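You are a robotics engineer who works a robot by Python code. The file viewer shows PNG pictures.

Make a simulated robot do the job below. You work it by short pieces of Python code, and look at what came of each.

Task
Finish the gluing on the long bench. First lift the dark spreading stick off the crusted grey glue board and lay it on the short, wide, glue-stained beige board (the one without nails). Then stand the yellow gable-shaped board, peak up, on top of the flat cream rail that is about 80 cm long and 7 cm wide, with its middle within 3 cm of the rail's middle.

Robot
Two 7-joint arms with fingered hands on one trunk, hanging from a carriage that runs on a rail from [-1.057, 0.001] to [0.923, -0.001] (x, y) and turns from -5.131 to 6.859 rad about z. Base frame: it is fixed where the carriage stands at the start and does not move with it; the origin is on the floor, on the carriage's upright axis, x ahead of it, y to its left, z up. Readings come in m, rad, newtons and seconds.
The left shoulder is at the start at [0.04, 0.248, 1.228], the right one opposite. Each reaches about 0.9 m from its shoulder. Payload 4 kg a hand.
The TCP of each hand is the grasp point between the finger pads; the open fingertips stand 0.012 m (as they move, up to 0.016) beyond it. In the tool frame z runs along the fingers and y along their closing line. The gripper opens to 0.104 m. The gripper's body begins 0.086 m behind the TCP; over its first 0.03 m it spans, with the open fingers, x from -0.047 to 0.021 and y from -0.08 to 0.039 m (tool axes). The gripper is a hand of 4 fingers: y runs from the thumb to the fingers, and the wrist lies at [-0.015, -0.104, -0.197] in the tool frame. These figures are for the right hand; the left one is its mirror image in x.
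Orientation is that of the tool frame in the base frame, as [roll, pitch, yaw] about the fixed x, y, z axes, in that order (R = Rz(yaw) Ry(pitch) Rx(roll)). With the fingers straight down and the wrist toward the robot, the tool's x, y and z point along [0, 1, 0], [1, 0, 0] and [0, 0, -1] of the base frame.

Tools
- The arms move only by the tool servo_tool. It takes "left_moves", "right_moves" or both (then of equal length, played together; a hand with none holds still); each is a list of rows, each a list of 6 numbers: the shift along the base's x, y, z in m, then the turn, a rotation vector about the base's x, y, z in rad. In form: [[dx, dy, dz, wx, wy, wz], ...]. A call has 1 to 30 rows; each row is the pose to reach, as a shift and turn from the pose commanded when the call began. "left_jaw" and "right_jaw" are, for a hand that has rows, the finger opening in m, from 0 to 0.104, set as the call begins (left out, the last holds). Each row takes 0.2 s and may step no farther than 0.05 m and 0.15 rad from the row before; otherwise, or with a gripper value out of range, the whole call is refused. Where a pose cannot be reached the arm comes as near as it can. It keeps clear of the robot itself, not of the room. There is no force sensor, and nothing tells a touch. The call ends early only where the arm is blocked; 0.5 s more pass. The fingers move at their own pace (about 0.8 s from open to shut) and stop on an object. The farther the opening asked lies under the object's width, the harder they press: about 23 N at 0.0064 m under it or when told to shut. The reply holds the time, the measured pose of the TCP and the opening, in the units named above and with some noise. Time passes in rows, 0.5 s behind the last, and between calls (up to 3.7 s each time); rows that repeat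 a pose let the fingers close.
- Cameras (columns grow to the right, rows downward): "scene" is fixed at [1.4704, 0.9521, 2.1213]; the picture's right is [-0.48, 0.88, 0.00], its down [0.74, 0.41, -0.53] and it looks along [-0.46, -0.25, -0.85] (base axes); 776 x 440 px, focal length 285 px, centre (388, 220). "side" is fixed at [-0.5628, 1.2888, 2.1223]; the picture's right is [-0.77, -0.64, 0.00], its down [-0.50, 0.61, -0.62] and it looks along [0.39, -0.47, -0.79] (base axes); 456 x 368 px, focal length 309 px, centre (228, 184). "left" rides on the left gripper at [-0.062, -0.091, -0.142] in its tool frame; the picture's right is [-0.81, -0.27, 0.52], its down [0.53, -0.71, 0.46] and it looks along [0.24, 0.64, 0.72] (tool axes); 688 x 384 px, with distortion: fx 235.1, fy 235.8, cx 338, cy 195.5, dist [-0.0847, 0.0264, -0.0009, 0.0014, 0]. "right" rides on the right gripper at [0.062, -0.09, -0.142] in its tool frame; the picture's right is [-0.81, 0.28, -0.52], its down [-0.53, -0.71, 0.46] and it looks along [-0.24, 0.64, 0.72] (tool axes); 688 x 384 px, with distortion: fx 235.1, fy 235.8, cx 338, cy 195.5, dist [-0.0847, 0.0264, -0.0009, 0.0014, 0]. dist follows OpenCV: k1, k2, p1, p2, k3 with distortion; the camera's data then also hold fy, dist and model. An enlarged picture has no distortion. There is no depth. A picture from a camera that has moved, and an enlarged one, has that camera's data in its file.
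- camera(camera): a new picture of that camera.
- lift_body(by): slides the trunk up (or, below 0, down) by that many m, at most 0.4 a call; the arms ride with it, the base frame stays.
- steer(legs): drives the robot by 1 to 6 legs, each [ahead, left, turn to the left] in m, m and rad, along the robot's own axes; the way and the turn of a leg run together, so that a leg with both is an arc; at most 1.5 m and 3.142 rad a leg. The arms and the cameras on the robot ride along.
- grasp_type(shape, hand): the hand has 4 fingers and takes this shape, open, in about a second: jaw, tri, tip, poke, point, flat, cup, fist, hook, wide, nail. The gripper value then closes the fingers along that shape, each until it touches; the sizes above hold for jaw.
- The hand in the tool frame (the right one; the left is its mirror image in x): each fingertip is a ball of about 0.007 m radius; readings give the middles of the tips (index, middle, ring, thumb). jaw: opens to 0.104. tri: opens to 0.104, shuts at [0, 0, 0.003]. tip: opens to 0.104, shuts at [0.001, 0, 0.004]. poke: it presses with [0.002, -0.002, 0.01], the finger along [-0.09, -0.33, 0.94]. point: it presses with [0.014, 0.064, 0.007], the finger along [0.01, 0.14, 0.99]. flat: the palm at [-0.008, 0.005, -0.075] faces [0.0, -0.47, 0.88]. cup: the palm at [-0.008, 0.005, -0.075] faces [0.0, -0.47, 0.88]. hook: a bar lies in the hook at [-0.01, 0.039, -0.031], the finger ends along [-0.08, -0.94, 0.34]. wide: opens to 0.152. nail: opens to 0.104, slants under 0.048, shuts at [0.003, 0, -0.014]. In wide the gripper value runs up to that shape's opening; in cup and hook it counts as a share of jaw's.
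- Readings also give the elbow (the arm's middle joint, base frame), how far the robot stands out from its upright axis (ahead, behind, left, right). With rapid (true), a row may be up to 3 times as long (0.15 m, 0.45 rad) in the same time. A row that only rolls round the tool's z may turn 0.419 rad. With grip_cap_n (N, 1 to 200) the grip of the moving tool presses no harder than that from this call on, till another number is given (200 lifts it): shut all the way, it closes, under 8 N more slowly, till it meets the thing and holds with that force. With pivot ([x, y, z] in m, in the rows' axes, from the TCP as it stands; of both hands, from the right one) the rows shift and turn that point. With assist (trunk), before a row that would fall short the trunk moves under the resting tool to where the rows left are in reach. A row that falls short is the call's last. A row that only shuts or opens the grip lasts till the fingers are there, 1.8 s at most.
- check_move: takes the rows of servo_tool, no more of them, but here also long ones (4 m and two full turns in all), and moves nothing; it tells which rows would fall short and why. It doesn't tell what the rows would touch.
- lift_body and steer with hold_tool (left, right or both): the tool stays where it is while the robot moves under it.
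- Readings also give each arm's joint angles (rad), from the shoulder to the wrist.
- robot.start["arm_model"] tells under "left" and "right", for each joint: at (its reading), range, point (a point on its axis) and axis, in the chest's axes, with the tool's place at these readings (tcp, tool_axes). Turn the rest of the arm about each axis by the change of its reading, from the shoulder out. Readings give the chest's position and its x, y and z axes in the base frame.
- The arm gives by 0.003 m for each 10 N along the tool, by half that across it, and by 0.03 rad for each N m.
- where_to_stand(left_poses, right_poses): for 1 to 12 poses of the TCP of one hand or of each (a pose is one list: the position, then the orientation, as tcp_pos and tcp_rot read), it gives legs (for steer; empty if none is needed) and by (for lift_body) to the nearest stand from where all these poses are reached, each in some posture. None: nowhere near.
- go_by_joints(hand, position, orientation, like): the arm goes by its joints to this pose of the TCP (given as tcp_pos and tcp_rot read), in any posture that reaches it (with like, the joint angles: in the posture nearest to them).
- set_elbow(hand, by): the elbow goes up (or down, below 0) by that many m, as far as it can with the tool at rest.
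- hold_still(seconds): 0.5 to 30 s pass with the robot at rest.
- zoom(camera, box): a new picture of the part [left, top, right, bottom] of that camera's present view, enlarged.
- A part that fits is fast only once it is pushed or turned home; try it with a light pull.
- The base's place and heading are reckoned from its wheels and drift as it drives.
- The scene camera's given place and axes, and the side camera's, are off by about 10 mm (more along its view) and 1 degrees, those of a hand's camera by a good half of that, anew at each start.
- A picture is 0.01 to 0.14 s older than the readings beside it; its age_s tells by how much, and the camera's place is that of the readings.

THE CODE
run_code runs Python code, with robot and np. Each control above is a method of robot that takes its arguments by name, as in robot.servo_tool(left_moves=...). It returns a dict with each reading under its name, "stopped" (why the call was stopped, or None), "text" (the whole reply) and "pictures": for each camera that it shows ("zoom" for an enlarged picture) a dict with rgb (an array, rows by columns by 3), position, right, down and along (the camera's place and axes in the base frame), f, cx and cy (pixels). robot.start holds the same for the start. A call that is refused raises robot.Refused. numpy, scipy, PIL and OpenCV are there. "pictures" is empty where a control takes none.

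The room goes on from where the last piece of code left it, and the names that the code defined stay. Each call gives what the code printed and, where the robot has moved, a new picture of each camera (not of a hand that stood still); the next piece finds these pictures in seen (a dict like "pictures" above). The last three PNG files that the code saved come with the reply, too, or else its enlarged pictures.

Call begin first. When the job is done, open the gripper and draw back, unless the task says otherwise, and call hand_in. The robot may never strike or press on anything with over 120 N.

Request:
begin()

```text
The code runs in /workdir/runs/start0.
t: 0.0
left_tcp_pos: [0.3968, 0.4428, 1.1125]
left_tcp_rot: [-3.141, 0.0, 1.572]
left_width: 0.1034
left_shape: jaw
left_fingertips: [[-0.0057, 0.0585, 0.0033], [0.0117, 0.0591, 0.0039], [0.0274, 0.06, -0.0001], [0.0003, -0.0584, 0.002]]
left_joint angles: [0.066, 0.871, 0.623, 2.279, 1.073, -1.873, 0.225]
left_elbow: [0.0777, 0.5079, 1.0362]
right_tcp_pos: [0.5242, 0.0779, 0.9867]
right_tcp_rot: [-3.141, 0.0, 1.569]
right_width: 0.1036
right_shape: jaw
right_fingertips: [[0.0056, 0.0587, 0.0028], [-0.0112, 0.0585, 0.0044], [-0.0276, 0.0595, -0.0001], [0.0001, -0.0592, 0.0023]]
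right_joint angles: [1.66, 0.185, -1.775, 1.698, -2.164, 1.37, -1.511]
right_elbow: [0.3642, -0.2789, 1.2481]
trunk travel left (down, up): [-0.35, 0.413]
robot x, y, heading: [0.0017, -0.0007, -0.002]
stands out: [0.6, 0.094, 0.583, 0.339]
chest position: [-0.0004, -0.0001, 1.2285]
chest axes: [[1.0, 0.0, 0.0], [0.0, 1.0, 0.0], [0.0, 0.0, 1.0]]
at 0 s; pictures: scene, right, left, side
```

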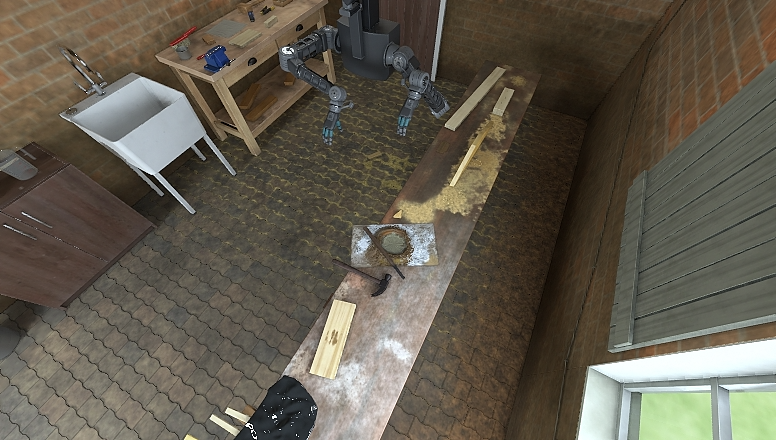

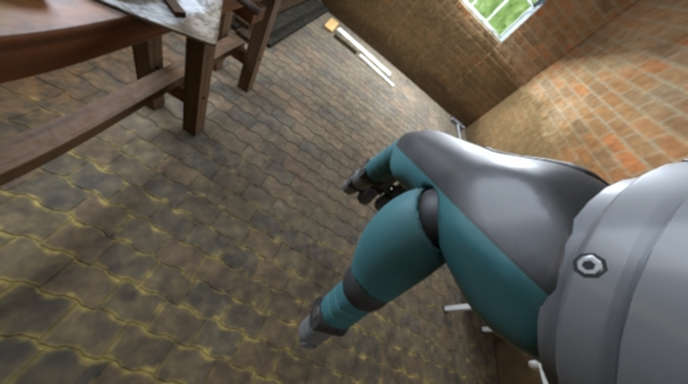

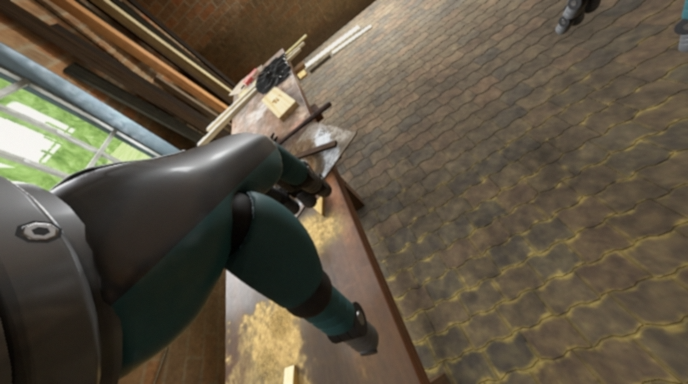

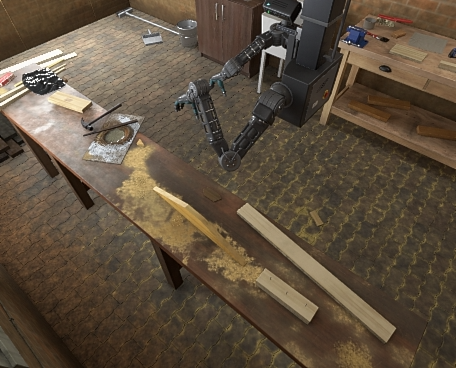

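```python
from PIL import Image
import json
print(robot.start.keys())
print(robot.start['arm_model'])
for k,v in robot.start['pictures'].items():
    print(k,{a:b for a,b in v.items() if a!='rgb'})
def z(cam,box,name=None):
    r=robot.zoom(camera=cam,box=box)
    p=r['pictures']['zoom']
    print({a:b for a,b in p.items() if a!='rgb'}, p['rgb'].shape)
    if name: Image.fromarray(p['rgb']).save(name)
    return p
z1=z('scene',[320,195,460,305],'z1.png')
z2=z('scene',[420,55,550,205],'z2.png')
z3=z('scene',[270,280,410,400],'z3.png')
```

```text
dict_keys(['stopped', 'text', 't', 'left_tcp_pos', 'left_tcp_rot', 'left_width', 'left_shape', 'left_fingertips', 'left_joint angles', 'left_elbow', 'right_tcp_pos', 'right_tcp_rot', 'right_width', 'right_shape', 'right_fingertips', 'right_joint angles', 'right_elbow', 'trunk travel left (down, up)', 'robot x, y, heading', 'stands out', 'chest position', 'chest axes', 'pictures', 'arm_model'])
{'left': {'at': [0.06685, 0.87092, 0.62291, 2.27957, 1.07338, -1.87239, 0.22497], 'range': [[-1.15192, 2.96706], [-0.40143, 2.56563], [-2.56563, 2.56563], [0.03491, 2.51327], [-2.86234, 2.86234], [-2.00713, 2.00713], [-3.00197, 3.00197]], 'point': [[0.04, 0.1765, 0.0], [0.04, 0.2483, 0.0], [0.0442, 0.3227, -0.0625], [0.078, 0.508, -0.1932], [0.1581, 0.5095, -0.1085], [0.2931, 0.4587, 0.0822], [0.3262, 0.4587, 0.0383]], 'axis': [[0.0, -1.0, 0.0], [0.9978, 0.0, 0.0669], [-0.0431, -0.7649, 0.6427], [0.6236, -0.5232, -0.5809], [-0.5646, 0.2126, -0.7975], [-0.1777, -0.9749, -0.1341], [-0.602, -0.0001, 0.7985]], 'slides': [False, False, False, False, False, False, False], 'tcp': [0.3976, 0.4437, -0.115], 'tool_axes': [[-0.0004, 1.0, -0.0002], [1.0, 0.0004, 0.0003], [0.0003, -0.0002, -1.0]]}, 'right': {'at': [1.65998, 0.1857, -1.77448, 1.69768, -2.16456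, 1.36956, -1.51076], 'range': [[-1.15192, 2.96706], [-0.40143, 2.56563], [-2.56563, 2.56563], [0.03491, 2.51327], [-2.86234, 2.86234], [-2.00713, 2.00713], [-3.00197, 3.00197]], 'point': [[0.04, -0.1765, 0.0], [0.04, -0.2483, 0.0], [0.1353, -0.2662, 0.0085], [0.3637, -0.2786, 0.0227], [0.4025, -0.1704, 0.0028], [0.4199, 0.0634, -0.0438], [0.453, 0.0634, -0.0878]], 'axis': [[0.0, -1.0, 0.0], [0.0891, 0.0, -0.996], [0.9789, -0.1847, 0.0876], [-0.0501, 0.1988, 0.9788], [0.0727, 0.9781, -0.1949], [-0.7976, -0.0604, -0.6002], [0.6013, 0.0004, -0.799]], 'slides': [False, False, False, False, False, False, False], 'tcp': [0.5242, 0.0784, -0.2411], 'tool_axes': [[-0.0005, 1.0, 0.0001], [1.0, 0.0005, -0.0007], [-0.0007, 0.0001, -1.0]]}}
scene {'position': array([1.4704, 0.9521, 2.1213]), 'right': array([-0.4801,  0.8772,  0.    ]), 'down': array([ 0.745 ,  0.4077, -0.528 ]), 'along': array([-0.4632, -0.2535, -0.8492]), 'f': 285.0, 'cx': 388.0, 'cy': 220.0, 'age_s': 0.056}
right {'position': array([0.4331, 0.1412, 1.1273]), 'right': array([ 0.2757, -0.8102,  0.5172]), 'down': array([-0.7131, -0.5332, -0.4551]), 'along': array([ 0.6445, -0.2434, -0.7248]), 'f': 235.1, 'cx': 338.0, 'cy': 195.5, 'fy': 235.8, 'dist': array([-0.0847,  0.0264, -0.0009,  0.0014,  0.    ]), 'model': 'radial', 'age_s': 0.041}
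left {'position': array([0.3069, 0.3814, 1.2557]), 'right': array([-0.2748, -0.8103, -0.5176]), 'down': array([-0.714 ,  0.5325, -0.4547]), 'along': array([ 0.644 ,  0.2447, -0.7249]), 'f': 235.1, 'cx': 338.0, 'cy': 195.5, 'fy': 235.8, 'dist': array([-0.0847,  0.0264, -0.0009,  0.0014,  0.    ]), 'model': 'radial', 'age_s': 0.035}
side {'position': array([-0.5628,  1.2888,  2.1223]), 'right': array([-0.7708, -0.6371,  0.    ]), 'down': array([-0.502 ,  0.6074, -0.6157]), 'along': array([ 0.3922, -0.4745, -0.788 ]), 'f': 308.6, 'cx': 228.0, 'cy': 184.0, 'age_s': 0.029}
{'position': array([1.4704, 0.9521, 2.1213]), 'right': array([-0.4801,  0.8772,  0.    ]), 'down': array([ 0.745 ,  0.4077, -0.528 ]), 'along': array([-0.4632, -0.2535, -0.8492]), 'f': 1140.1, 'cx': 380.0, 'cy': 100.0, 'age_s': 0.056} (440, 776, 3)
{'position': array([1.4704, 0.9521, 2.1213]), 'right': array([-0.4801,  0.8772,  0.    ]), 'down': array([ 0.745 ,  0.4077, -0.528 ]), 'along': array([-0.4632, -0.2535, -0.8492]), 'f': 836.1, 'cx': 103.5, 'cy': 484.0, 'age_s': 0.056} (440, 776, 3)
{'position': array([1.4704, 0.9521, 2.1213]), 'right': array([-0.4801,  0.8772,  0.    ]), 'down': array([ 0.745 ,  0.4077, -0.528 ]), 'along': array([-0.4632, -0.2535, -0.8492]), 'f': 1045.1, 'cx': 564.0, 'cy': -220.0, 'age_s': 0.056} (440, 776, 3)
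at 0 s; pictures: z1.png, z2.png, z3.png
```

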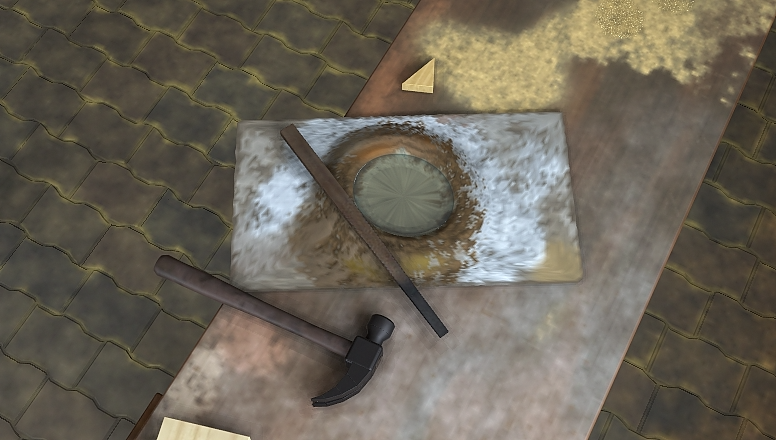

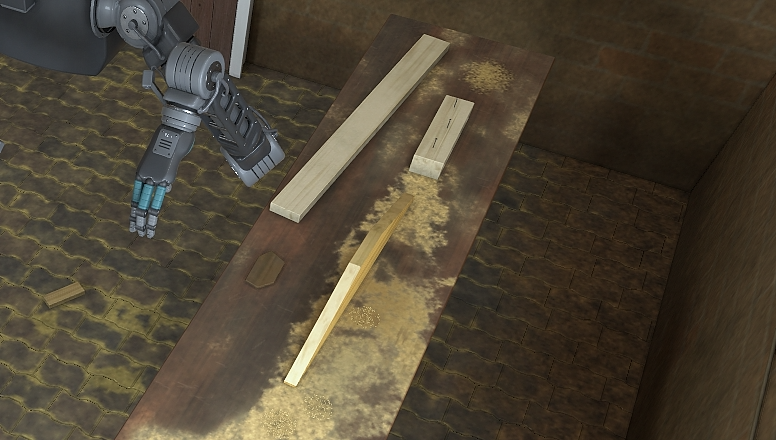

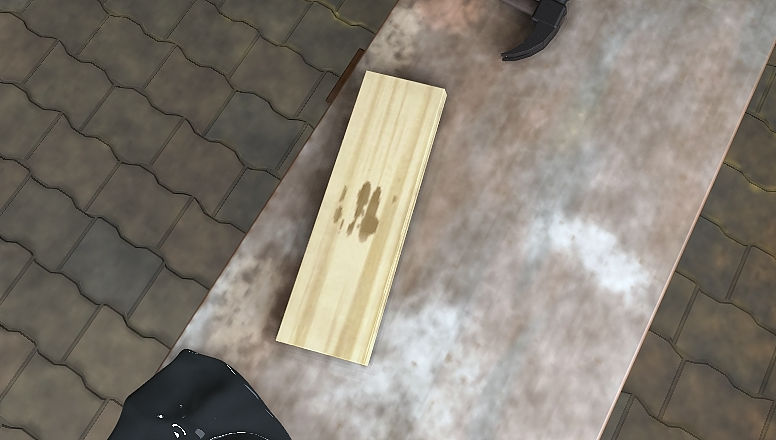

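```python
s1=z('side',[40,80,160,175],'s1.png')
s2=z('side',[140,170,280,290],'s2.png')
s3=z('side',[225,190,410,355],'s3.png')
```

```text
{'position': array([-0.5628,  1.2888,  2.1223]), 'right': array([-0.7708, -0.6371,  0.    ]), 'down': array([-0.502 ,  0.6074, -0.6157]), 'along': array([ 0.3922, -0.4745, -0.788 ]), 'f': 1172.5, 'cx': 714.4, 'cy': 398.7, 'age_s': 0.029} (368, 456, 3)
{'position': array([-0.5628,  1.2888,  2.1223]), 'right': array([-0.7708, -0.6371,  0.    ]), 'down': array([-0.502 ,  0.6074, -0.6157]), 'along': array([ 0.3922, -0.4745, -0.788 ]), 'f': 946.2, 'cx': 283.2, 'cy': 42.9, 'age_s': 0.029} (368, 456, 3)
{'position': array([-0.5628,  1.2888,  2.1223]), 'right': array([-0.7708, -0.6371,  0.    ]), 'down': array([-0.502 ,  0.6074, -0.6157]), 'along': array([ 0.3922, -0.4745, -0.788 ]), 'f': 688.2, 'cx': 28.4, 'cy': -13.4, 'age_s': 0.029} (368, 456, 3)
at 0 s; pictures: s1.png, s2.png, s3.png
```

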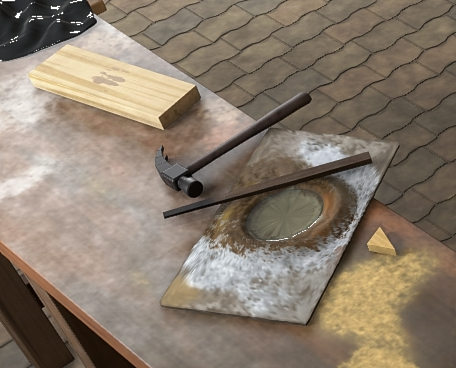

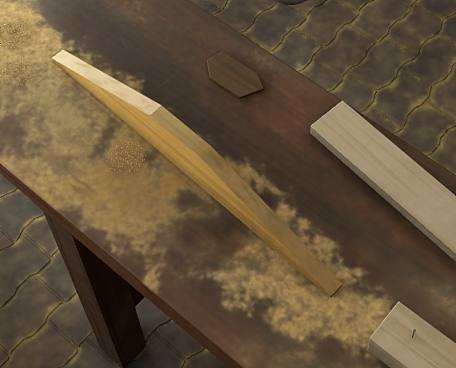

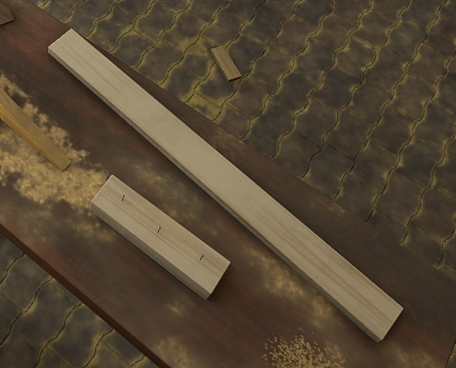

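```python
import cv2
np.set_printoptions(precision=4,suppress=True,linewidth=150)
def ray(p,u,v):
    if 'dist' in p and p.get('dist') is not None:
        K=np.array([[p['f'],0,p['cx']],[0,p.get('fy',p['f']),p['cy']],[0,0,1]])
        x,y=cv2.undistortPointsIter(np.array([[[u,v]]],float),K,np.array(p['dist'],float),None,None,(3,100,1e-9))[0,0]
    else:
        x=(u-p['cx'])/p['f'];y=(v-p['cy'])/p.get('fy',p['f'])
    d=np.array(p['along'])+x*np.array(p['right'])+y*np.array(p['down'])
    return np.array(p['position']),d/np.linalg.norm(d)
def tri(*obs):
    A=np.zeros((3,3));b=np.zeros(3);R=[]
    for p,u,v in obs:
        o,d=ray(p,u,v);M=np.eye(3)-np.outer(d,d);A+=M;b+=M@o;R.append((o,M))
    X=np.linalg.solve(A,b)
    return X,[round(float(np.linalg.norm(M@(X-o))),4) for o,M in R]
def onz(p,u,v,zz):
    o,d=ray(p,u,v);return o+d*(zz-o[2])/d[2]
def proj(p,X):
    X=np.array(X,float)-p['position'];c=np.array([X@p['right'],X@p['down'],X@p['along']])
    x,y=c[0]/c[2],c[1]/c[2]
    if 'dist' in p:
        k1,k2,p1,p2,k3=p['dist'];r2=x*x+y*y;s=1+k1*r2+k2*r2*r2+k3*r2**3
        x,y=x*s+2*p1*x*y+p2*(r2+2*x*x),y*s+p1*(r2+2*y*y)+2*p2*x*y
    return np.array([p['f']*x+p['cx'],p.get('fy',p['f'])*y+p['cy']])
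print('stickA',tri((z1,287,126),(s1,370,154)))
print('stickB',tri((z1,443,335),(s1,164,214)))
print('glue c1',tri((z1,238,121),(s1,398,143)))
print('glue c2',tri((z1,562,112),(s1,307,323)))
print('glue c3',tri((z1,582,279),(s1,161,304)))
print('glue c4',tri((z1,231,289),(s1,270,128)))
print('hammer end',tri((z1,160,264),(s1,306,97)))
print('beige1',tri((z3,366,71),(s1,196,86)))
print('beige2',tri((z3,445,89),(s1,163,113)))
print('beige3',tri((z3,367,365),(s1,28,73)))
print('beige4',tri((z3,276,341),(s1,68,44)))
print('gable end1',tri((z2,284,381),(s2,63,50)),tri((z2,295,385),(s2,53,57)))
print('gable peak',tri((z2,349,263),(s2,161,106)),tri((z2,360,266),(s2,152,114)))
print('gable end2',tri((z2,403,193),(s2,341,284)),tri((z2,413,195),(s2,331,294)))
print('rail',tri((z2,271,204),(s3,72,29)),tri((z2,299,214),(s3,48,46)),tri((z2,423,34),(s3,404,308)),tri((z2,450,42),(s3,382,338)))
```

```text
stickA (array([0.8581, 0.4763, 0.8266]), [0.001, 0.001])
stickB (array([1.0113, 0.782 , 0.8164]), [0.0053, 0.0053])
glue c1 (array([0.872 , 0.4077, 0.8011]), [0.0016, 0.0016])
glue c2 (array([0.6523, 0.7802, 0.809 ]), [0.0043, 0.0043])
glue c3 (array([0.8596, 0.8975, 0.8043]), [0.0065, 0.0065])
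glue c4 (array([1.0784, 0.5252, 0.7973]), [0.002, 0.002])
hammer end (array([1.0944, 0.4317, 0.8012]), [0.0008, 0.0008])
beige1 (array([1.2537, 0.5479, 0.8146]), [0.0026, 0.0026])
beige2 (array([1.2247, 0.6408, 0.8207]), [0.01, 0.01])
beige3 (array([1.5195, 0.7255, 0.8148]), [0.0091, 0.0091])
beige4 (array([1.5494, 0.6258, 0.8099]), [0.0062, 0.0062])
gable end1 (array([0.3732, 0.7602, 0.8157]), [0.0016, 0.0016]) (array([0.3737, 0.7829, 0.8177]), [0.0021, 0.0021])
gable peak (array([0.1059, 0.7755, 0.9125]), [0.0001, 0.0001]) (array([0.1051, 0.7971, 0.9146]), [0.0012, 0.0012])
gable end2 (array([-0.2657,  0.7961,  0.829 ]), [0.0017, 0.0017]) (array([-0.2647,  0.8189,  0.833 ]), [0.0016, 0.0016])
rail (array([-0.0759,  0.5434,  0.8352]), [0.0012, 0.0012]) (array([-0.0653,  0.6158,  0.8425]), [0.0029, 0.0029]) (array([-0.8741,  0.6482,  0.8541]), [0.005, 0.005]) (array([-0.8614,  0.7222,  0.8607]), [0.0035, 0.0035])
at 0 s; pictures: none, as the robot has not moved
```

```python
def show(r,keys=None):
    print('stopped:',r['stopped'])
    for k in r:
        if k in('text','pictures','stopped','arm_model'): continue
        if keys is None or any(s in k for s in keys): print(' ',k,np.array(r[k]).tolist() if not isinstance(r[k],str) else r[k])
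r=robot.lift_body(by=0.15); print(r['text'])
r=robot.steer(legs=[[0.85,0,0],[0,0,np.pi/2]]); print(r['text'])
```

```text
t: 2.4
left_tcp_pos: [0.3974, 0.4435, 1.2625]
left_tcp_rot: [-3.141, 0.0, 1.572]
left_width: 0.1034
left_shape: jaw
left_fingertips: [[-0.0057, 0.0585, 0.0033], [0.0117, 0.0591, 0.0039], [0.0274, 0.06, -0.0001], [0.0003, -0.0584, 0.002]]
left_joint angles: [0.066, 0.871, 0.625, 2.279, 1.073, -1.871, 0.225]
left_elbow: [0.079, 0.5068, 1.1828]
right_tcp_pos: [0.5244, 0.079, 1.1361]
right_tcp_rot: [-3.141, 0.0, 1.569]
right_width: 0.1036
right_shape: jaw
right_fingertips: [[0.0056, 0.0587, 0.0028], [-0.0112, 0.0585, 0.0044], [-0.0276, 0.0595, -0.0001], [0.0001, -0.0592, 0.0023]]
right_joint angles: [1.66, 0.185, -1.777, 1.696, -2.164, 1.368, -1.51]
right_elbow: [0.3651, -0.2792, 1.401]
trunk travel left (down, up): [-0.5, 0.263]
robot x, y, heading: [0.0017, -0.0007, -0.002]
stands out: [0.6, 0.094, 0.583, 0.339]
chest position: [-0.0, 0.0005, 1.3783]
chest axes: [[1.0, 0.0, 0.0], [0.0, 1.0, 0.0], [0.0, 0.0, 1.0]]
t: 10.8
left_tcp_pos: [0.4039, 0.3973, 1.2632]
left_tcp_rot: [-3.141, 0.0, -3.142]
left_width: 0.1034
left_shape: jaw
left_fingertips: [[-0.0057, 0.0585, 0.0033], [0.0117, 0.0591, 0.0039], [0.0274, 0.06, -0.0001], [0.0003, -0.0584, 0.002]]
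left_joint angles: [0.066, 0.873, 0.623, 2.279, 1.075, -1.873, 0.225]
left_elbow: [0.3364, 0.0765, 1.1865]
right_tcp_pos: [0.7696, 0.5223, 1.1371]
right_tcp_rot: [3.141, -0.001, 3.14]
right_width: 0.1036
right_shape: jaw
right_fingertips: [[0.0056, 0.0587, 0.0028], [-0.0112, 0.0585, 0.0044], [-0.0276, 0.0595, -0.0001], [0.0001, -0.0592, 0.0023]]
right_joint angles: [1.662, 0.185, -1.775, 1.698, -2.164, 1.37, -1.51]
right_elbow: [1.1263, 0.363, 1.4014]
trunk travel left (down, up): [-0.5, 0.263]
robot x, y, heading: [0.8468, -0.0018, 1.57]
stands out: [0.6, 0.094, 0.583, 0.339]
chest position: [0.8486, -0.001, 1.378]
chest axes: [[0.0003, 1.0, 0.0], [-1.0, 0.0003, -0.0001], [-0.0001, 0.0, 1.0]]
at 11 s; pictures: scene, right, left, side
```

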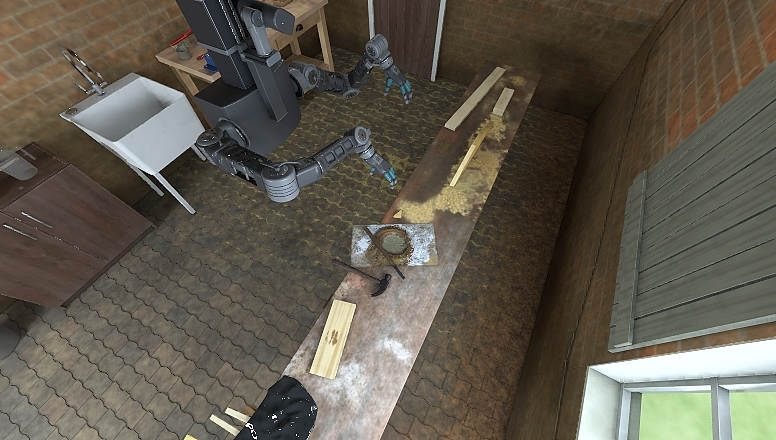

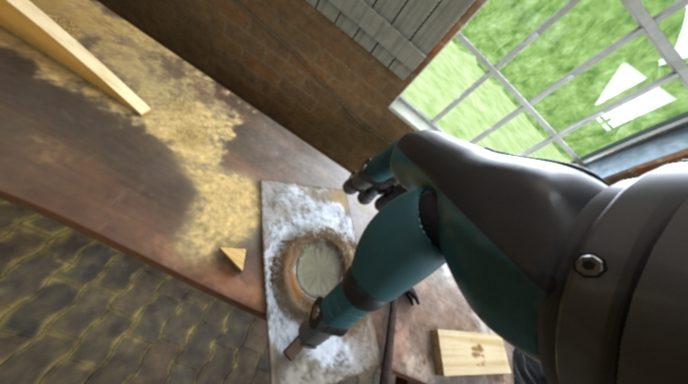

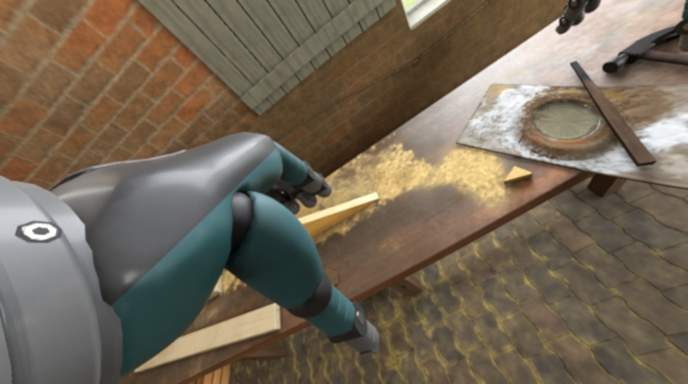

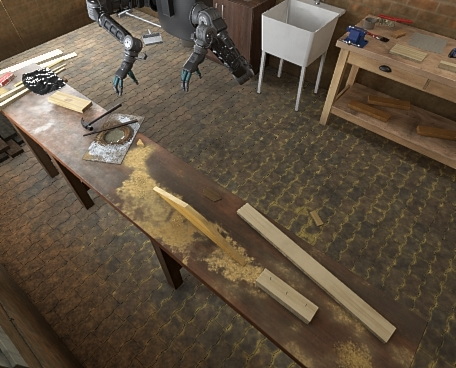

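```python
from scipy.spatial.transform import Rotation as Rot
last=r
def Rof(rpy): return Rot.from_euler('xyz',rpy)
def pose(h,r=None):
    r=r or last
    return np.array(r[h+'_tcp_pos']),Rof(r[h+'_tcp_rot'])
def Rdown(head_deg,pitch_deg=0):
    # tool y heads to head_deg, z down; pitch>0 tips the fingers forward
    a=np.radians(head_deg);y=np.array([np.cos(a),np.sin(a),0]);zz=np.array([0,0,-1.]);x=np.cross(y,zz)
    R=Rot.from_matrix(np.c_[x,y,zz])
    return Rot.from_rotvec(-x*np.radians(pitch_deg))*R
def rows_to(h,P,R=None,step=0.03,astep=0.1):
    p0,R0=pose(h)
    d=np.array(P)-p0; w=np.zeros(3) if R is None else (R*R0.inv()).as_rotvec()
    n=int(max(1,np.ceil(np.linalg.norm(d)/step),np.ceil(np.linalg.norm(w)/astep)))
    return [list(np.r_[d,w]*(i+1)/n) for i in range(n)]
def brief(h):
    r=last
    print('t',r['t'],'stopped',r['stopped'],h,np.array(r[h+'_tcp_pos']),np.array(r[h+'_tcp_rot']),'w',r[h+'_width'],'elbow',np.array(r[h+'_elbow']),'q',np.array(r[h+'_joint angles']))
def servo(h,rows,**kw):
    global last
    last=robot.servo_tool(**{h+'_moves':[[float(a) for a in x] for x in rows]},**kw); brief(h); return last
def goto(h,P,R=None,step=0.03,astep=0.1,**kw):
    rows=rows_to(h,P,R,step,astep)
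    assert len(rows)<=30,len(rows)
    return servo(h,rows,**kw)
def chk(h,P,R=None):
    rr=robot.check_move(**{h+'_moves':[[float(a) for a in x] for x in rows_to(h,P,R,0.05,0.15)]}); print(rr['text'])
def cam(c): return robot.camera(camera=c)['pictures'][c]
V={}
V['l0']=seen['left'];V['r0']=seen['right']
zl=z('left',[540,40,688,190],'zl.png'); V['zl0']=zl
print(Rdown(90).as_euler('xyz'),Rdown(90,20).as_matrix())
chk('right',[1.0,0.56,1.0],Rdown(153))
chk('right',[0.93,0.63,0.83],Rdown(153))
chk('right',[1.39,0.63,0.85],Rdown(105))
```

```text
{'position': array([0.4654, 0.3048, 1.4051]), 'right': array([ 0.8104, -0.2759, -0.5169]), 'down': array([-0.5332, -0.7129, -0.4555]), 'along': array([-0.2427,  0.6448, -0.7249]), 'f': 562.6, 'cx': -213.9, 'cy': 394.6, 'age_s': 0.037} (382, 688, 3)
[3.1416 0.     3.1416] [[-1.      0.      0.    ]
 [ 0.      0.9397  0.342 ]
 [ 0.      0.342  -0.9397]]
right hand would fall short: row 7, 8 (row 7: joint 7 at its end (1 is at the shoulder); short by 0.013 m and 0.052 rad; another posture of the arm reaches the last pose; with assist the robot looks for a place from which the rows are in reach)
right fingertips at the last pose, as now bent (base frame): [[0.946, 0.582, 0.997], [0.952, 0.598, 0.996], [0.96, 0.613, 1.0], [1.053, 0.535, 0.998]]
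right hand would fall short: row 7, 8 (row 7: joint 7 at its end (1 is at the shoulder); short by 0.039 m and 0.122 rad; another posture of the arm reaches the last pose; with assist the robot looks for a place from which the rows are in reach)
right fingertips at the last pose, as now bent (base frame): [[0.876, 0.652, 0.827], [0.882, 0.668, 0.826], [0.89, 0.683, 0.83], [0.983, 0.605, 0.828]]
right hand would fall short: row 12, 13, 14 (row 12: joint 7 at its end (1 is at the shoulder); short by 0.027 m and 0.017 rad; the last pose is in reach with the trunk moved by -0.15 m; with assist the robot looks for a place from which the rows are in reach)
right fingertips at the last pose, as now bent (base frame): [[1.369, 0.686, 0.847], [1.385, 0.691, 0.846], [1.402, 0.695, 0.85], [1.405, 0.574, 0.848]]
at 11 s; pictures: scene, side, zl.png
```

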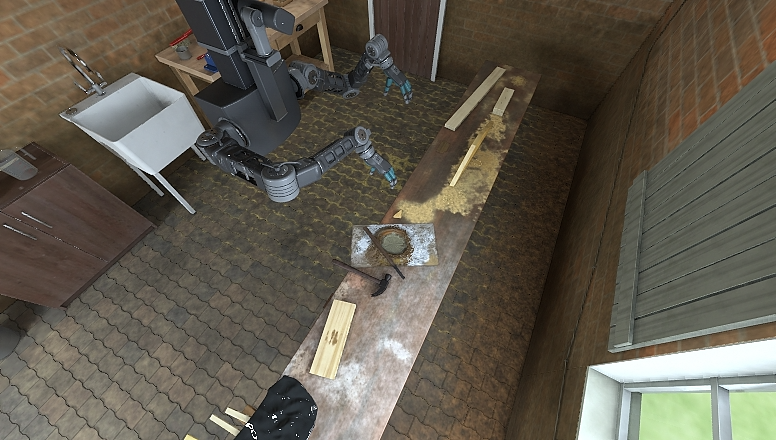

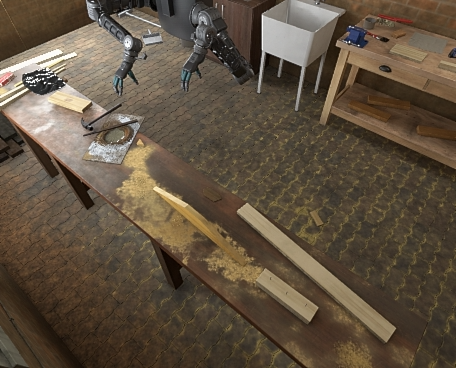

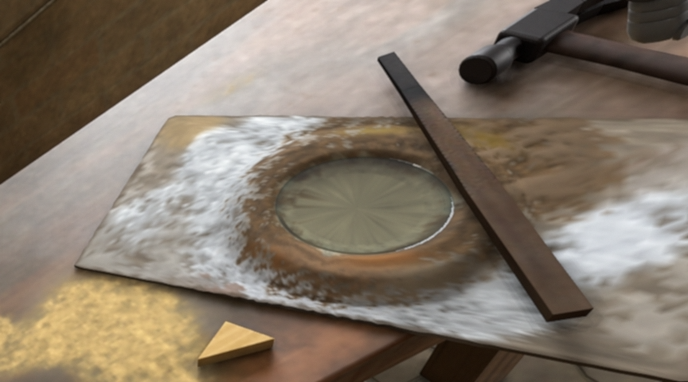

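```python
from scipy.optimize import least_squares
AM=robot.start['arm_model']
def fk(h,q,cp,cR,pts=False):
    m=AM[h];R=np.eye(3);t=np.zeros(3);P=[]
    for i in range(7):
        a=np.array(m['axis'][i]);a=a/np.linalg.norm(a);p=np.array(m['point'][i])
        P.append(cp+cR@(R@p+t))
        Ri=Rot.from_rotvec(a*(q[i]-m['at'][i])).as_matrix()
        t=t+R@(p-Ri@p);R=R@Ri
    pos=cp+cR@(R@np.array(m['tcp'])+t);Rt=cR@R@np.array(m['tool_axes']).T
    return (pos,Rt,np.array(P)) if pts else (pos,Rt)
def chest(r=None):
    r=r or last
    return np.array(r['chest position']),np.array(r['chest axes']).T
print(fk('right',last['right_joint angles'],*chest()),pose('right')[0])
def ik(h,P,R,cp,cR,q0,w=0.002,mid=0.0):
    rg=np.array(AM[h]['range']);c=rg.mean(1);hw=(rg[:,1]-rg[:,0])/2
    def f(q):
        p,Rt=fk(h,q,cp,cR)
        return np.r_[p-P,0.3*(Rot.from_matrix(Rt)*R.inv()).as_rotvec(),w*(q-q0),mid*((q-c)/hw)**3]
    s=least_squares(f,np.clip(q0,rg[:,0]+1e-3,rg[:,1]-1e-3),bounds=(rg[:,0],rg[:,1]),max_nfev=80)
    return s.x,np.linalg.norm(s.fun[:6]),np.min(np.minimum(s.x-rg[:,0],rg[:,1]-s.x))
def cz(hd): return Rot.from_euler('z',hd).as_matrix()
rng=np.random.default_rng(0)
def search(h,P,R,cp,cR,n=12):
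    rg=np.array(AM[h]['range']);out=[]
    for i in range(n):
        q,e,m=ik(h,np.array(P),R,cp,cR,rng.uniform(rg[:,0],rg[:,1])*0.8,w=0,mid=0.003)
        if e<0.003 and not any(np.abs(q-o[0]).max()<0.2 for o in out): out.append((q,m))
    for q,m in out: print(q,round(m,2),'elbow',fk(h,q,cp,cR,True)[2][3])
    return out
cp=np.array([0.92,0,1.28]);cR=cz(np.pi/2)
print('pick');search('right',[0.92,0.60,0.82],Rdown(153),cp,cR)
print('place');search('right',[1.37,0.63,0.83],Rdown(105),cp,cR);
```

```text
(array([0.7702, 0.5233, 1.1376]), array([[-1.    , -0.0002,  0.0004],
       [-0.0002,  1.    ,  0.0006],
       [-0.0004,  0.0006, -1.    ]])) [0.7696 0.5223 1.1371]
pick
[ 1.2532  0.3158 -1.8306  1.1147 -1.414   0.5066  2.7029] 0.3 elbow [1.2408 0.3393 1.1733]
[ 0.8379  0.269  -1.0812  1.1148 -1.9984  0.8741  2.625 ] 0.38 elbow [1.2284 0.2875 1.0766]
[ 0.8726  0.2857 -1.1478  1.1151  1.1898 -0.8421 -0.4983] 0.69 elbow [1.2328 0.2926 1.0844]
place
[ 0.4617  0.6193 -0.1829  1.1232 -2.2343  0.9721  2.6761] 0.33 elbow [1.352  0.1862 1.054 ]
[ 1.4188 -0.0804  2.1222  1.1231  2.24    0.9759  1.3813] 0.32 elbow [1.1683 0.3593 1.2148]
[ 0.5436  0.7918 -0.5147  1.1236  1.1222 -0.8275 -0.3507] 1.09 elbow [1.3885 0.1863 1.0895]
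[ 0.9983  0.9948 -1.407   1.1231 -1.557   0.5139  2.9008] 0.1 elbow [1.4239 0.2126 1.1747]
at 11 s; pictures: none, as the robot has not moved
```

```python
last=robot.steer(legs=[[0,-0.065,0]]); show(last,['robot x','chest','right_tcp'])
P=np.array([1.05,0.5,1.13]);R=Rdown(110)
q,e,m=ik('right',P,R,*chest(),np.array([0.87,0.4,-1.0,1.5,1.19,-0.9,-0.5]),w=0.001,mid=0.002);print(q,e,m,fk('right',q,*chest(),True)[2][3])
last=robot.go_by_joints(hand='right',position=P.tolist(),orientation=R.as_euler('xyz').tolist(),like=q.tolist()); brief('right')
```

```text
stopped: None
  right_tcp_pos [0.8348, 0.5224, 1.1367]
  right_tcp_rot [3.141, -0.001, 3.14]
  robot x, y, heading [0.9153, -0.0016, 1.572]
  chest position [0.9131, -0.0007, 1.3776]
  chest axes [[0.0006, 1.0, 0.0], [-1.0, 0.0006, -0.0002], [-0.0002, 0.0, 1.0]]
[ 0.8635  0.8573 -0.9434  2.1503  0.7887 -1.3642  0.7346] 1.6894650078258427e-05 0.362964677928983 [1.3906 0.2264 1.2412]
t 16.7 stopped None right [1.0509 0.4985 1.1291] [ 3.14  -0.005 -2.795] w 0.1036 elbow [1.3913 0.2224 1.2372] q [ 0.843  0.853 -0.922  2.152  0.785 -1.368  0.728]
at 17 s; pictures: scene, right, left, side
```

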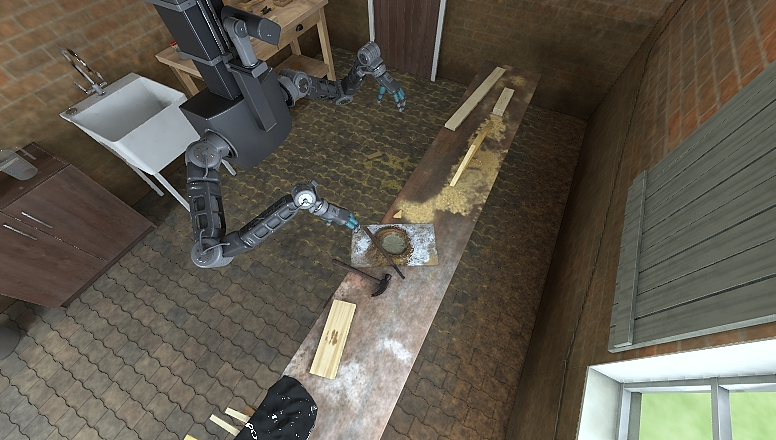

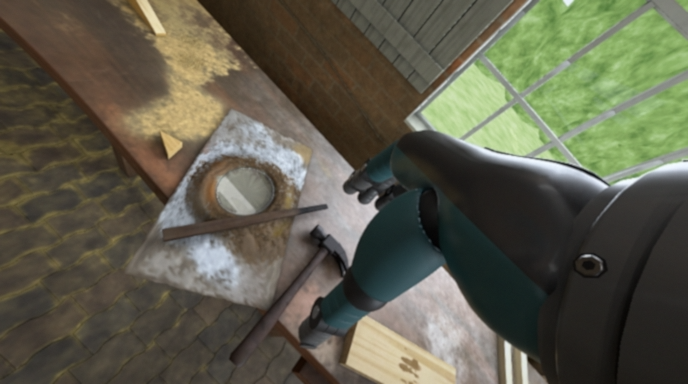

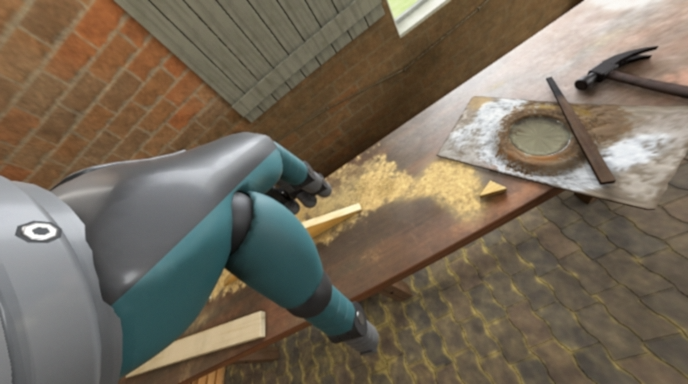

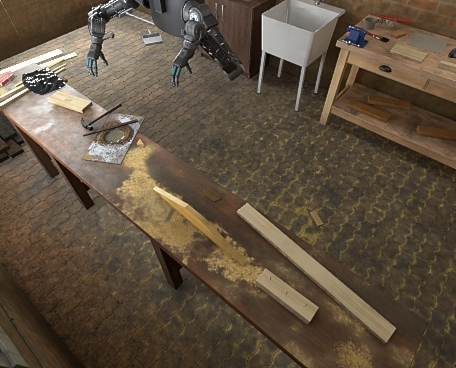

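```python
def zoom_at(c,X,half,name=None,p=None):
    p=p or cam(c)
    u,v=proj(p,X);H,W=p['rgb'].shape[:2]
    hw=half;hh=half*H/W
    u=np.clip(u,hw,W-hw);v=np.clip(v,hh,H-hh)
    r=robot.zoom(camera=c,box=[int(u-hw),int(v-hh),int(u+hw),int(v+hh)])['pictures']['zoom']
    if name: Image.fromarray(r['rgb']).save(name)
    return r
SC=np.array([0.935,0.63,0.815])
views=[]
def snap(X=SC,half=170,name=None,c='right'):
    p=cam(c);zz=zoom_at(c,X,half,name,p);views.append((c,p,zz));return len(views)-1
snap(half=140,name='a0.png')
last=robot.lift_body(by=-0.1)
goto('right',[1.09,0.60,0.97],Rdown(140)); robot.hold_still(seconds=0.5); snap(name='a1.png')
goto('right',[1.0,0.58,0.97],Rdown(85)); robot.hold_still(seconds=0.5); snap(name='a2.png')
```

```text
t 20.1 stopped None right [1.0915 0.5988 0.9693] [-3.137 -0.004 -2.267] w 0.1036 elbow [1.3684 0.2497 1.1366] q [ 0.897  0.764 -0.934  1.588  1.264 -1.073 -0.265]
t 23.0 stopped None right [0.9985 0.5814 0.9708] [3.135 0.007 3.049] w 0.1036 elbow [1.2896 0.2781 1.0947] q [ 0.871  0.482 -1.033  1.77   0.401 -1.524  1.072]
at 23 s; pictures: scene, right, left, side, a0.png, a1.png, a2.png
```

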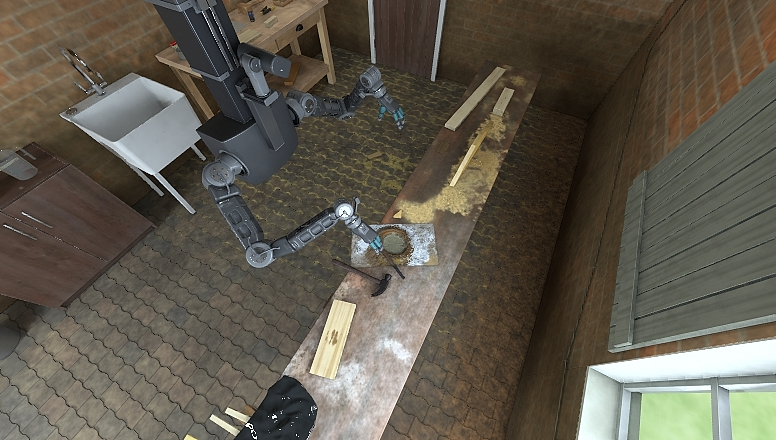

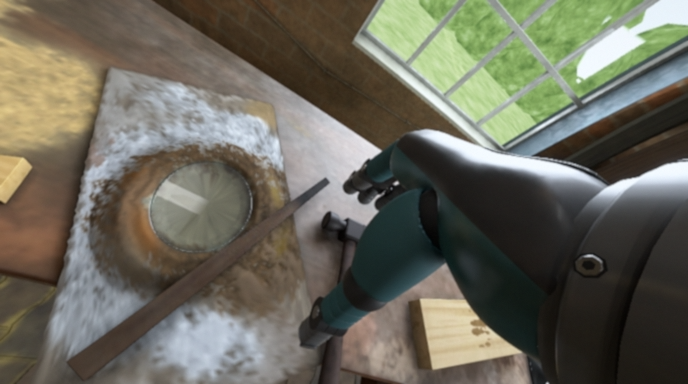

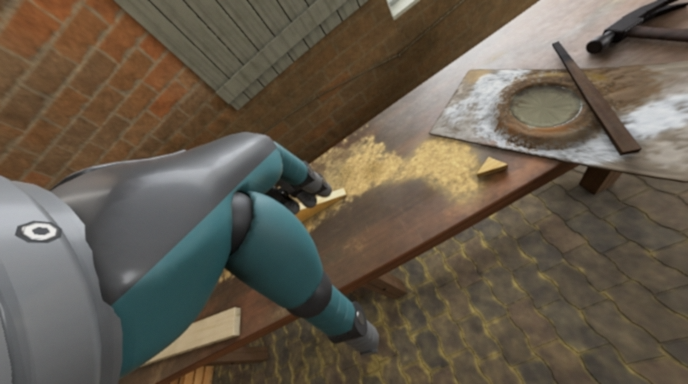

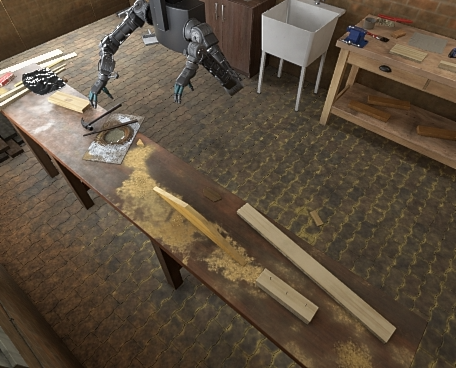

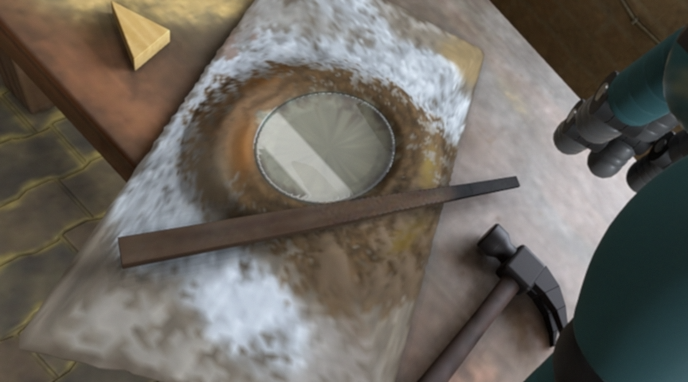

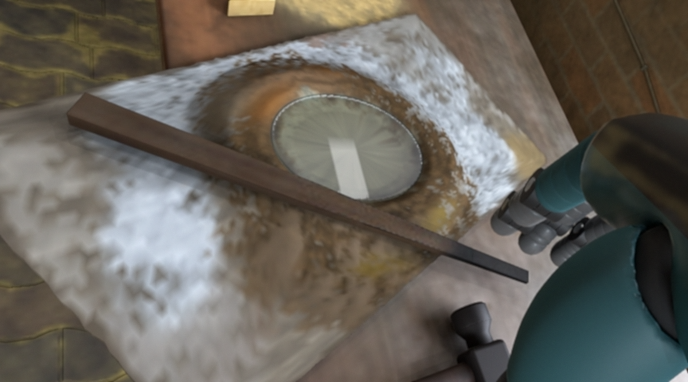

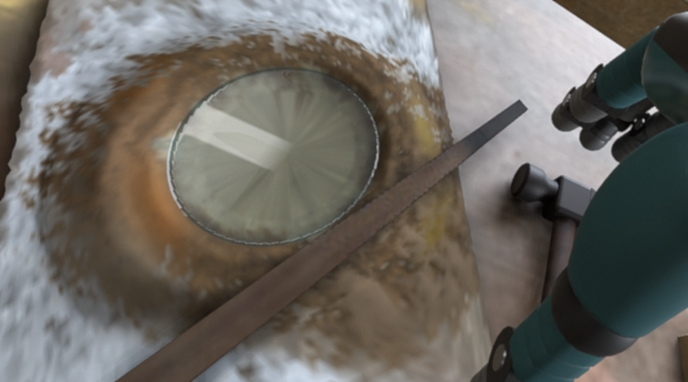

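```python
goto('right',[1.06,0.70,0.95],Rdown(165)); robot.hold_still(seconds=0.5); snap(name='a3.png',half=190)
goto('right',[0.99,0.50,0.93],Rdown(115)); robot.hold_still(seconds=0.5); snap(name='a4.png',half=210)
goto('right',[1.25,0.55,1.05],Rdown(100)); robot.hold_still(seconds=0.5); snap(half=200)
BC=np.array([1.387,0.635,0.82])
goto('right',[1.42,0.52,1.03],Rdown(70)); robot.hold_still(seconds=0.5); snap(BC,name='a6.png',half=170)
```

```text
t 26.9 stopped None right [1.0609 0.6989 0.9496] [-3.141 -0.003 -1.825] w 0.1036 elbow [1.2247 0.3396 1.1712] q [ 1.175  0.271 -0.918  0.632  1.51  -1.269 -1.176]
t 29.6 stopped None right [0.9893 0.4991 0.9314] [-3.141  0.003 -2.708] w 0.1036 elbow [1.342  0.2308 1.0838] q [ 0.726  0.682 -1.056  2.     0.559 -1.23   0.696]
t 32.5 stopped None right [1.2495 0.5519 1.0474] [-3.138 -0.003 -2.968] w 0.1036 elbow [1.456  0.1495 1.1939] q [ 0.771  1.208 -0.73   1.948  1.077 -1.15   0.475]
t 34.7 stopped None right [1.4192 0.5218 1.0295] [ 3.14  -0.003  2.792] w 0.1036 elbow [1.4858 0.0785 1.2649] q [ 0.59   1.532 -0.703  1.88   1.035 -0.998  0.848]
at 35 s; pictures: scene, right, side, a3.png, a4.png, a6.png
```

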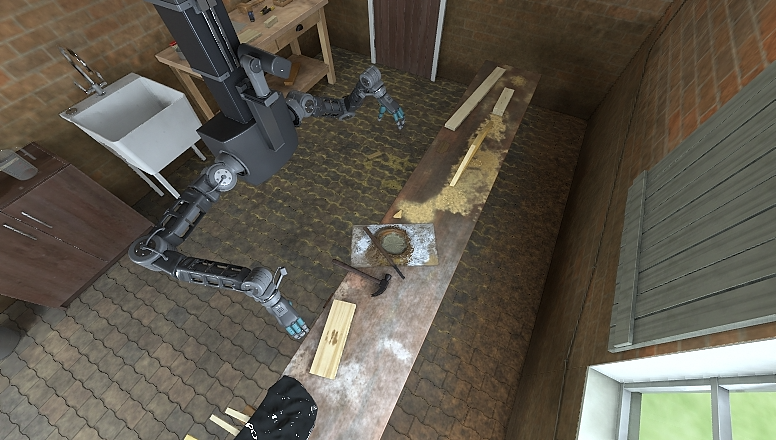

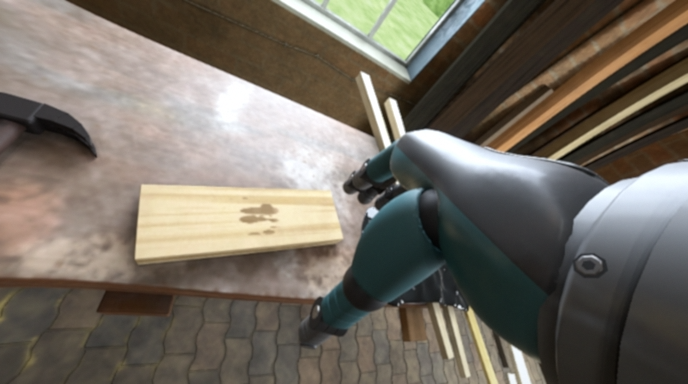

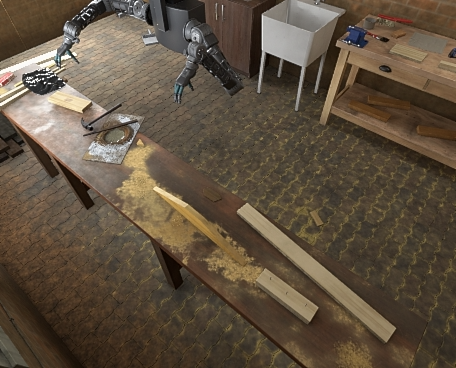

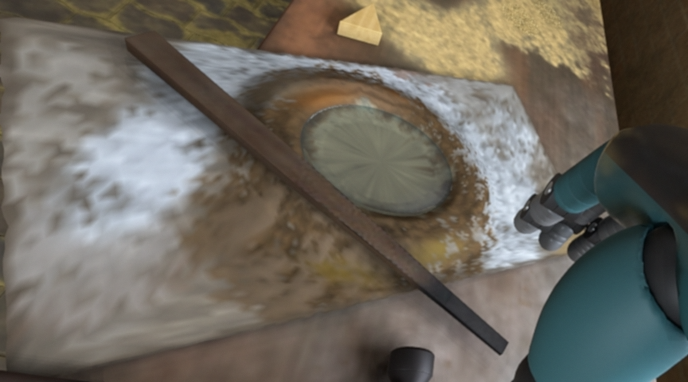

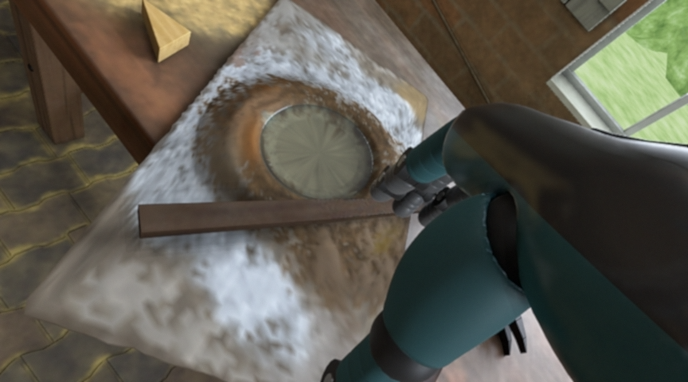

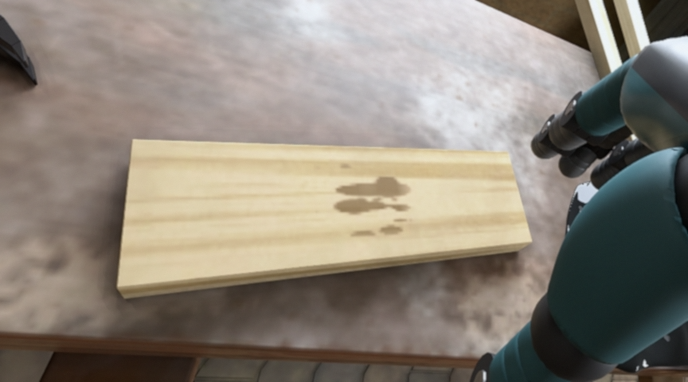

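```python
goto('right',[1.46,0.60,0.98],Rdown(95)); robot.hold_still(seconds=0.5); snap(BC,name='a7.png',half=190)
def projN(p,X,dw=np.zeros(3),dt=np.zeros(3)):
    Rc=np.c_[p['right'],p['down'],p['along']]
    U,_,Vt=np.linalg.svd(Rc);Rc=U@Vt
    o=p['position']+Rc@dt;Rc=Rc@Rot.from_rotvec(dw).as_matrix()
    c=(X-o)@Rc;x=c[...,0]/c[...,2];y=c[...,1]/c[...,2]
    if 'dist' in p:
        k1,k2,p1,p2,k3=p['dist'];r2=x*x+y*y;s=1+k1*r2+k2*r2*r2
        x,y=x*s+2*p1*x*y+p2*(r2+2*x*x),y*s+p1*(r2+2*y*y)+2*p2*x*y
    return np.stack([p['f']*x+p['cx'],p.get('fy',p['f'])*y+p['cy']],-1),c[...,2]
def ortho(p,x0,x1,y0,y1,zz,res=0.001):
    xs=np.arange(x0,x1,res);ys=np.arange(y1,y0,-res)
    X=np.stack(np.broadcast_arrays(xs[None],ys[:,None],zz),-1)
    uv,d=projN(p,X);uv[d<0.02]=-10
    return cv2.remap(p['rgb'],uv[...,0].astype('f4'),uv[...,1].astype('f4'),cv2.INTER_CUBIC),uv
ims=[ortho(v[2],0.62,1.16,0.38,0.92,0.80)[0] for v in views[:6]]
Image.fromarray(np.vstack([np.hstack(ims[:3]),np.hstack(ims[3:])])).save('o.png')
```

```text
t 36.7 stopped None right [1.4592 0.5978 0.9813] [-3.142  0.005 -3.054] w 0.1036 elbow [1.4562 0.1459 1.1944] q [ 0.724  1.215 -0.721  1.347  1.356 -0.902 -0.093]
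at 37 s; pictures: scene, right, side, a7.png, o.png
```

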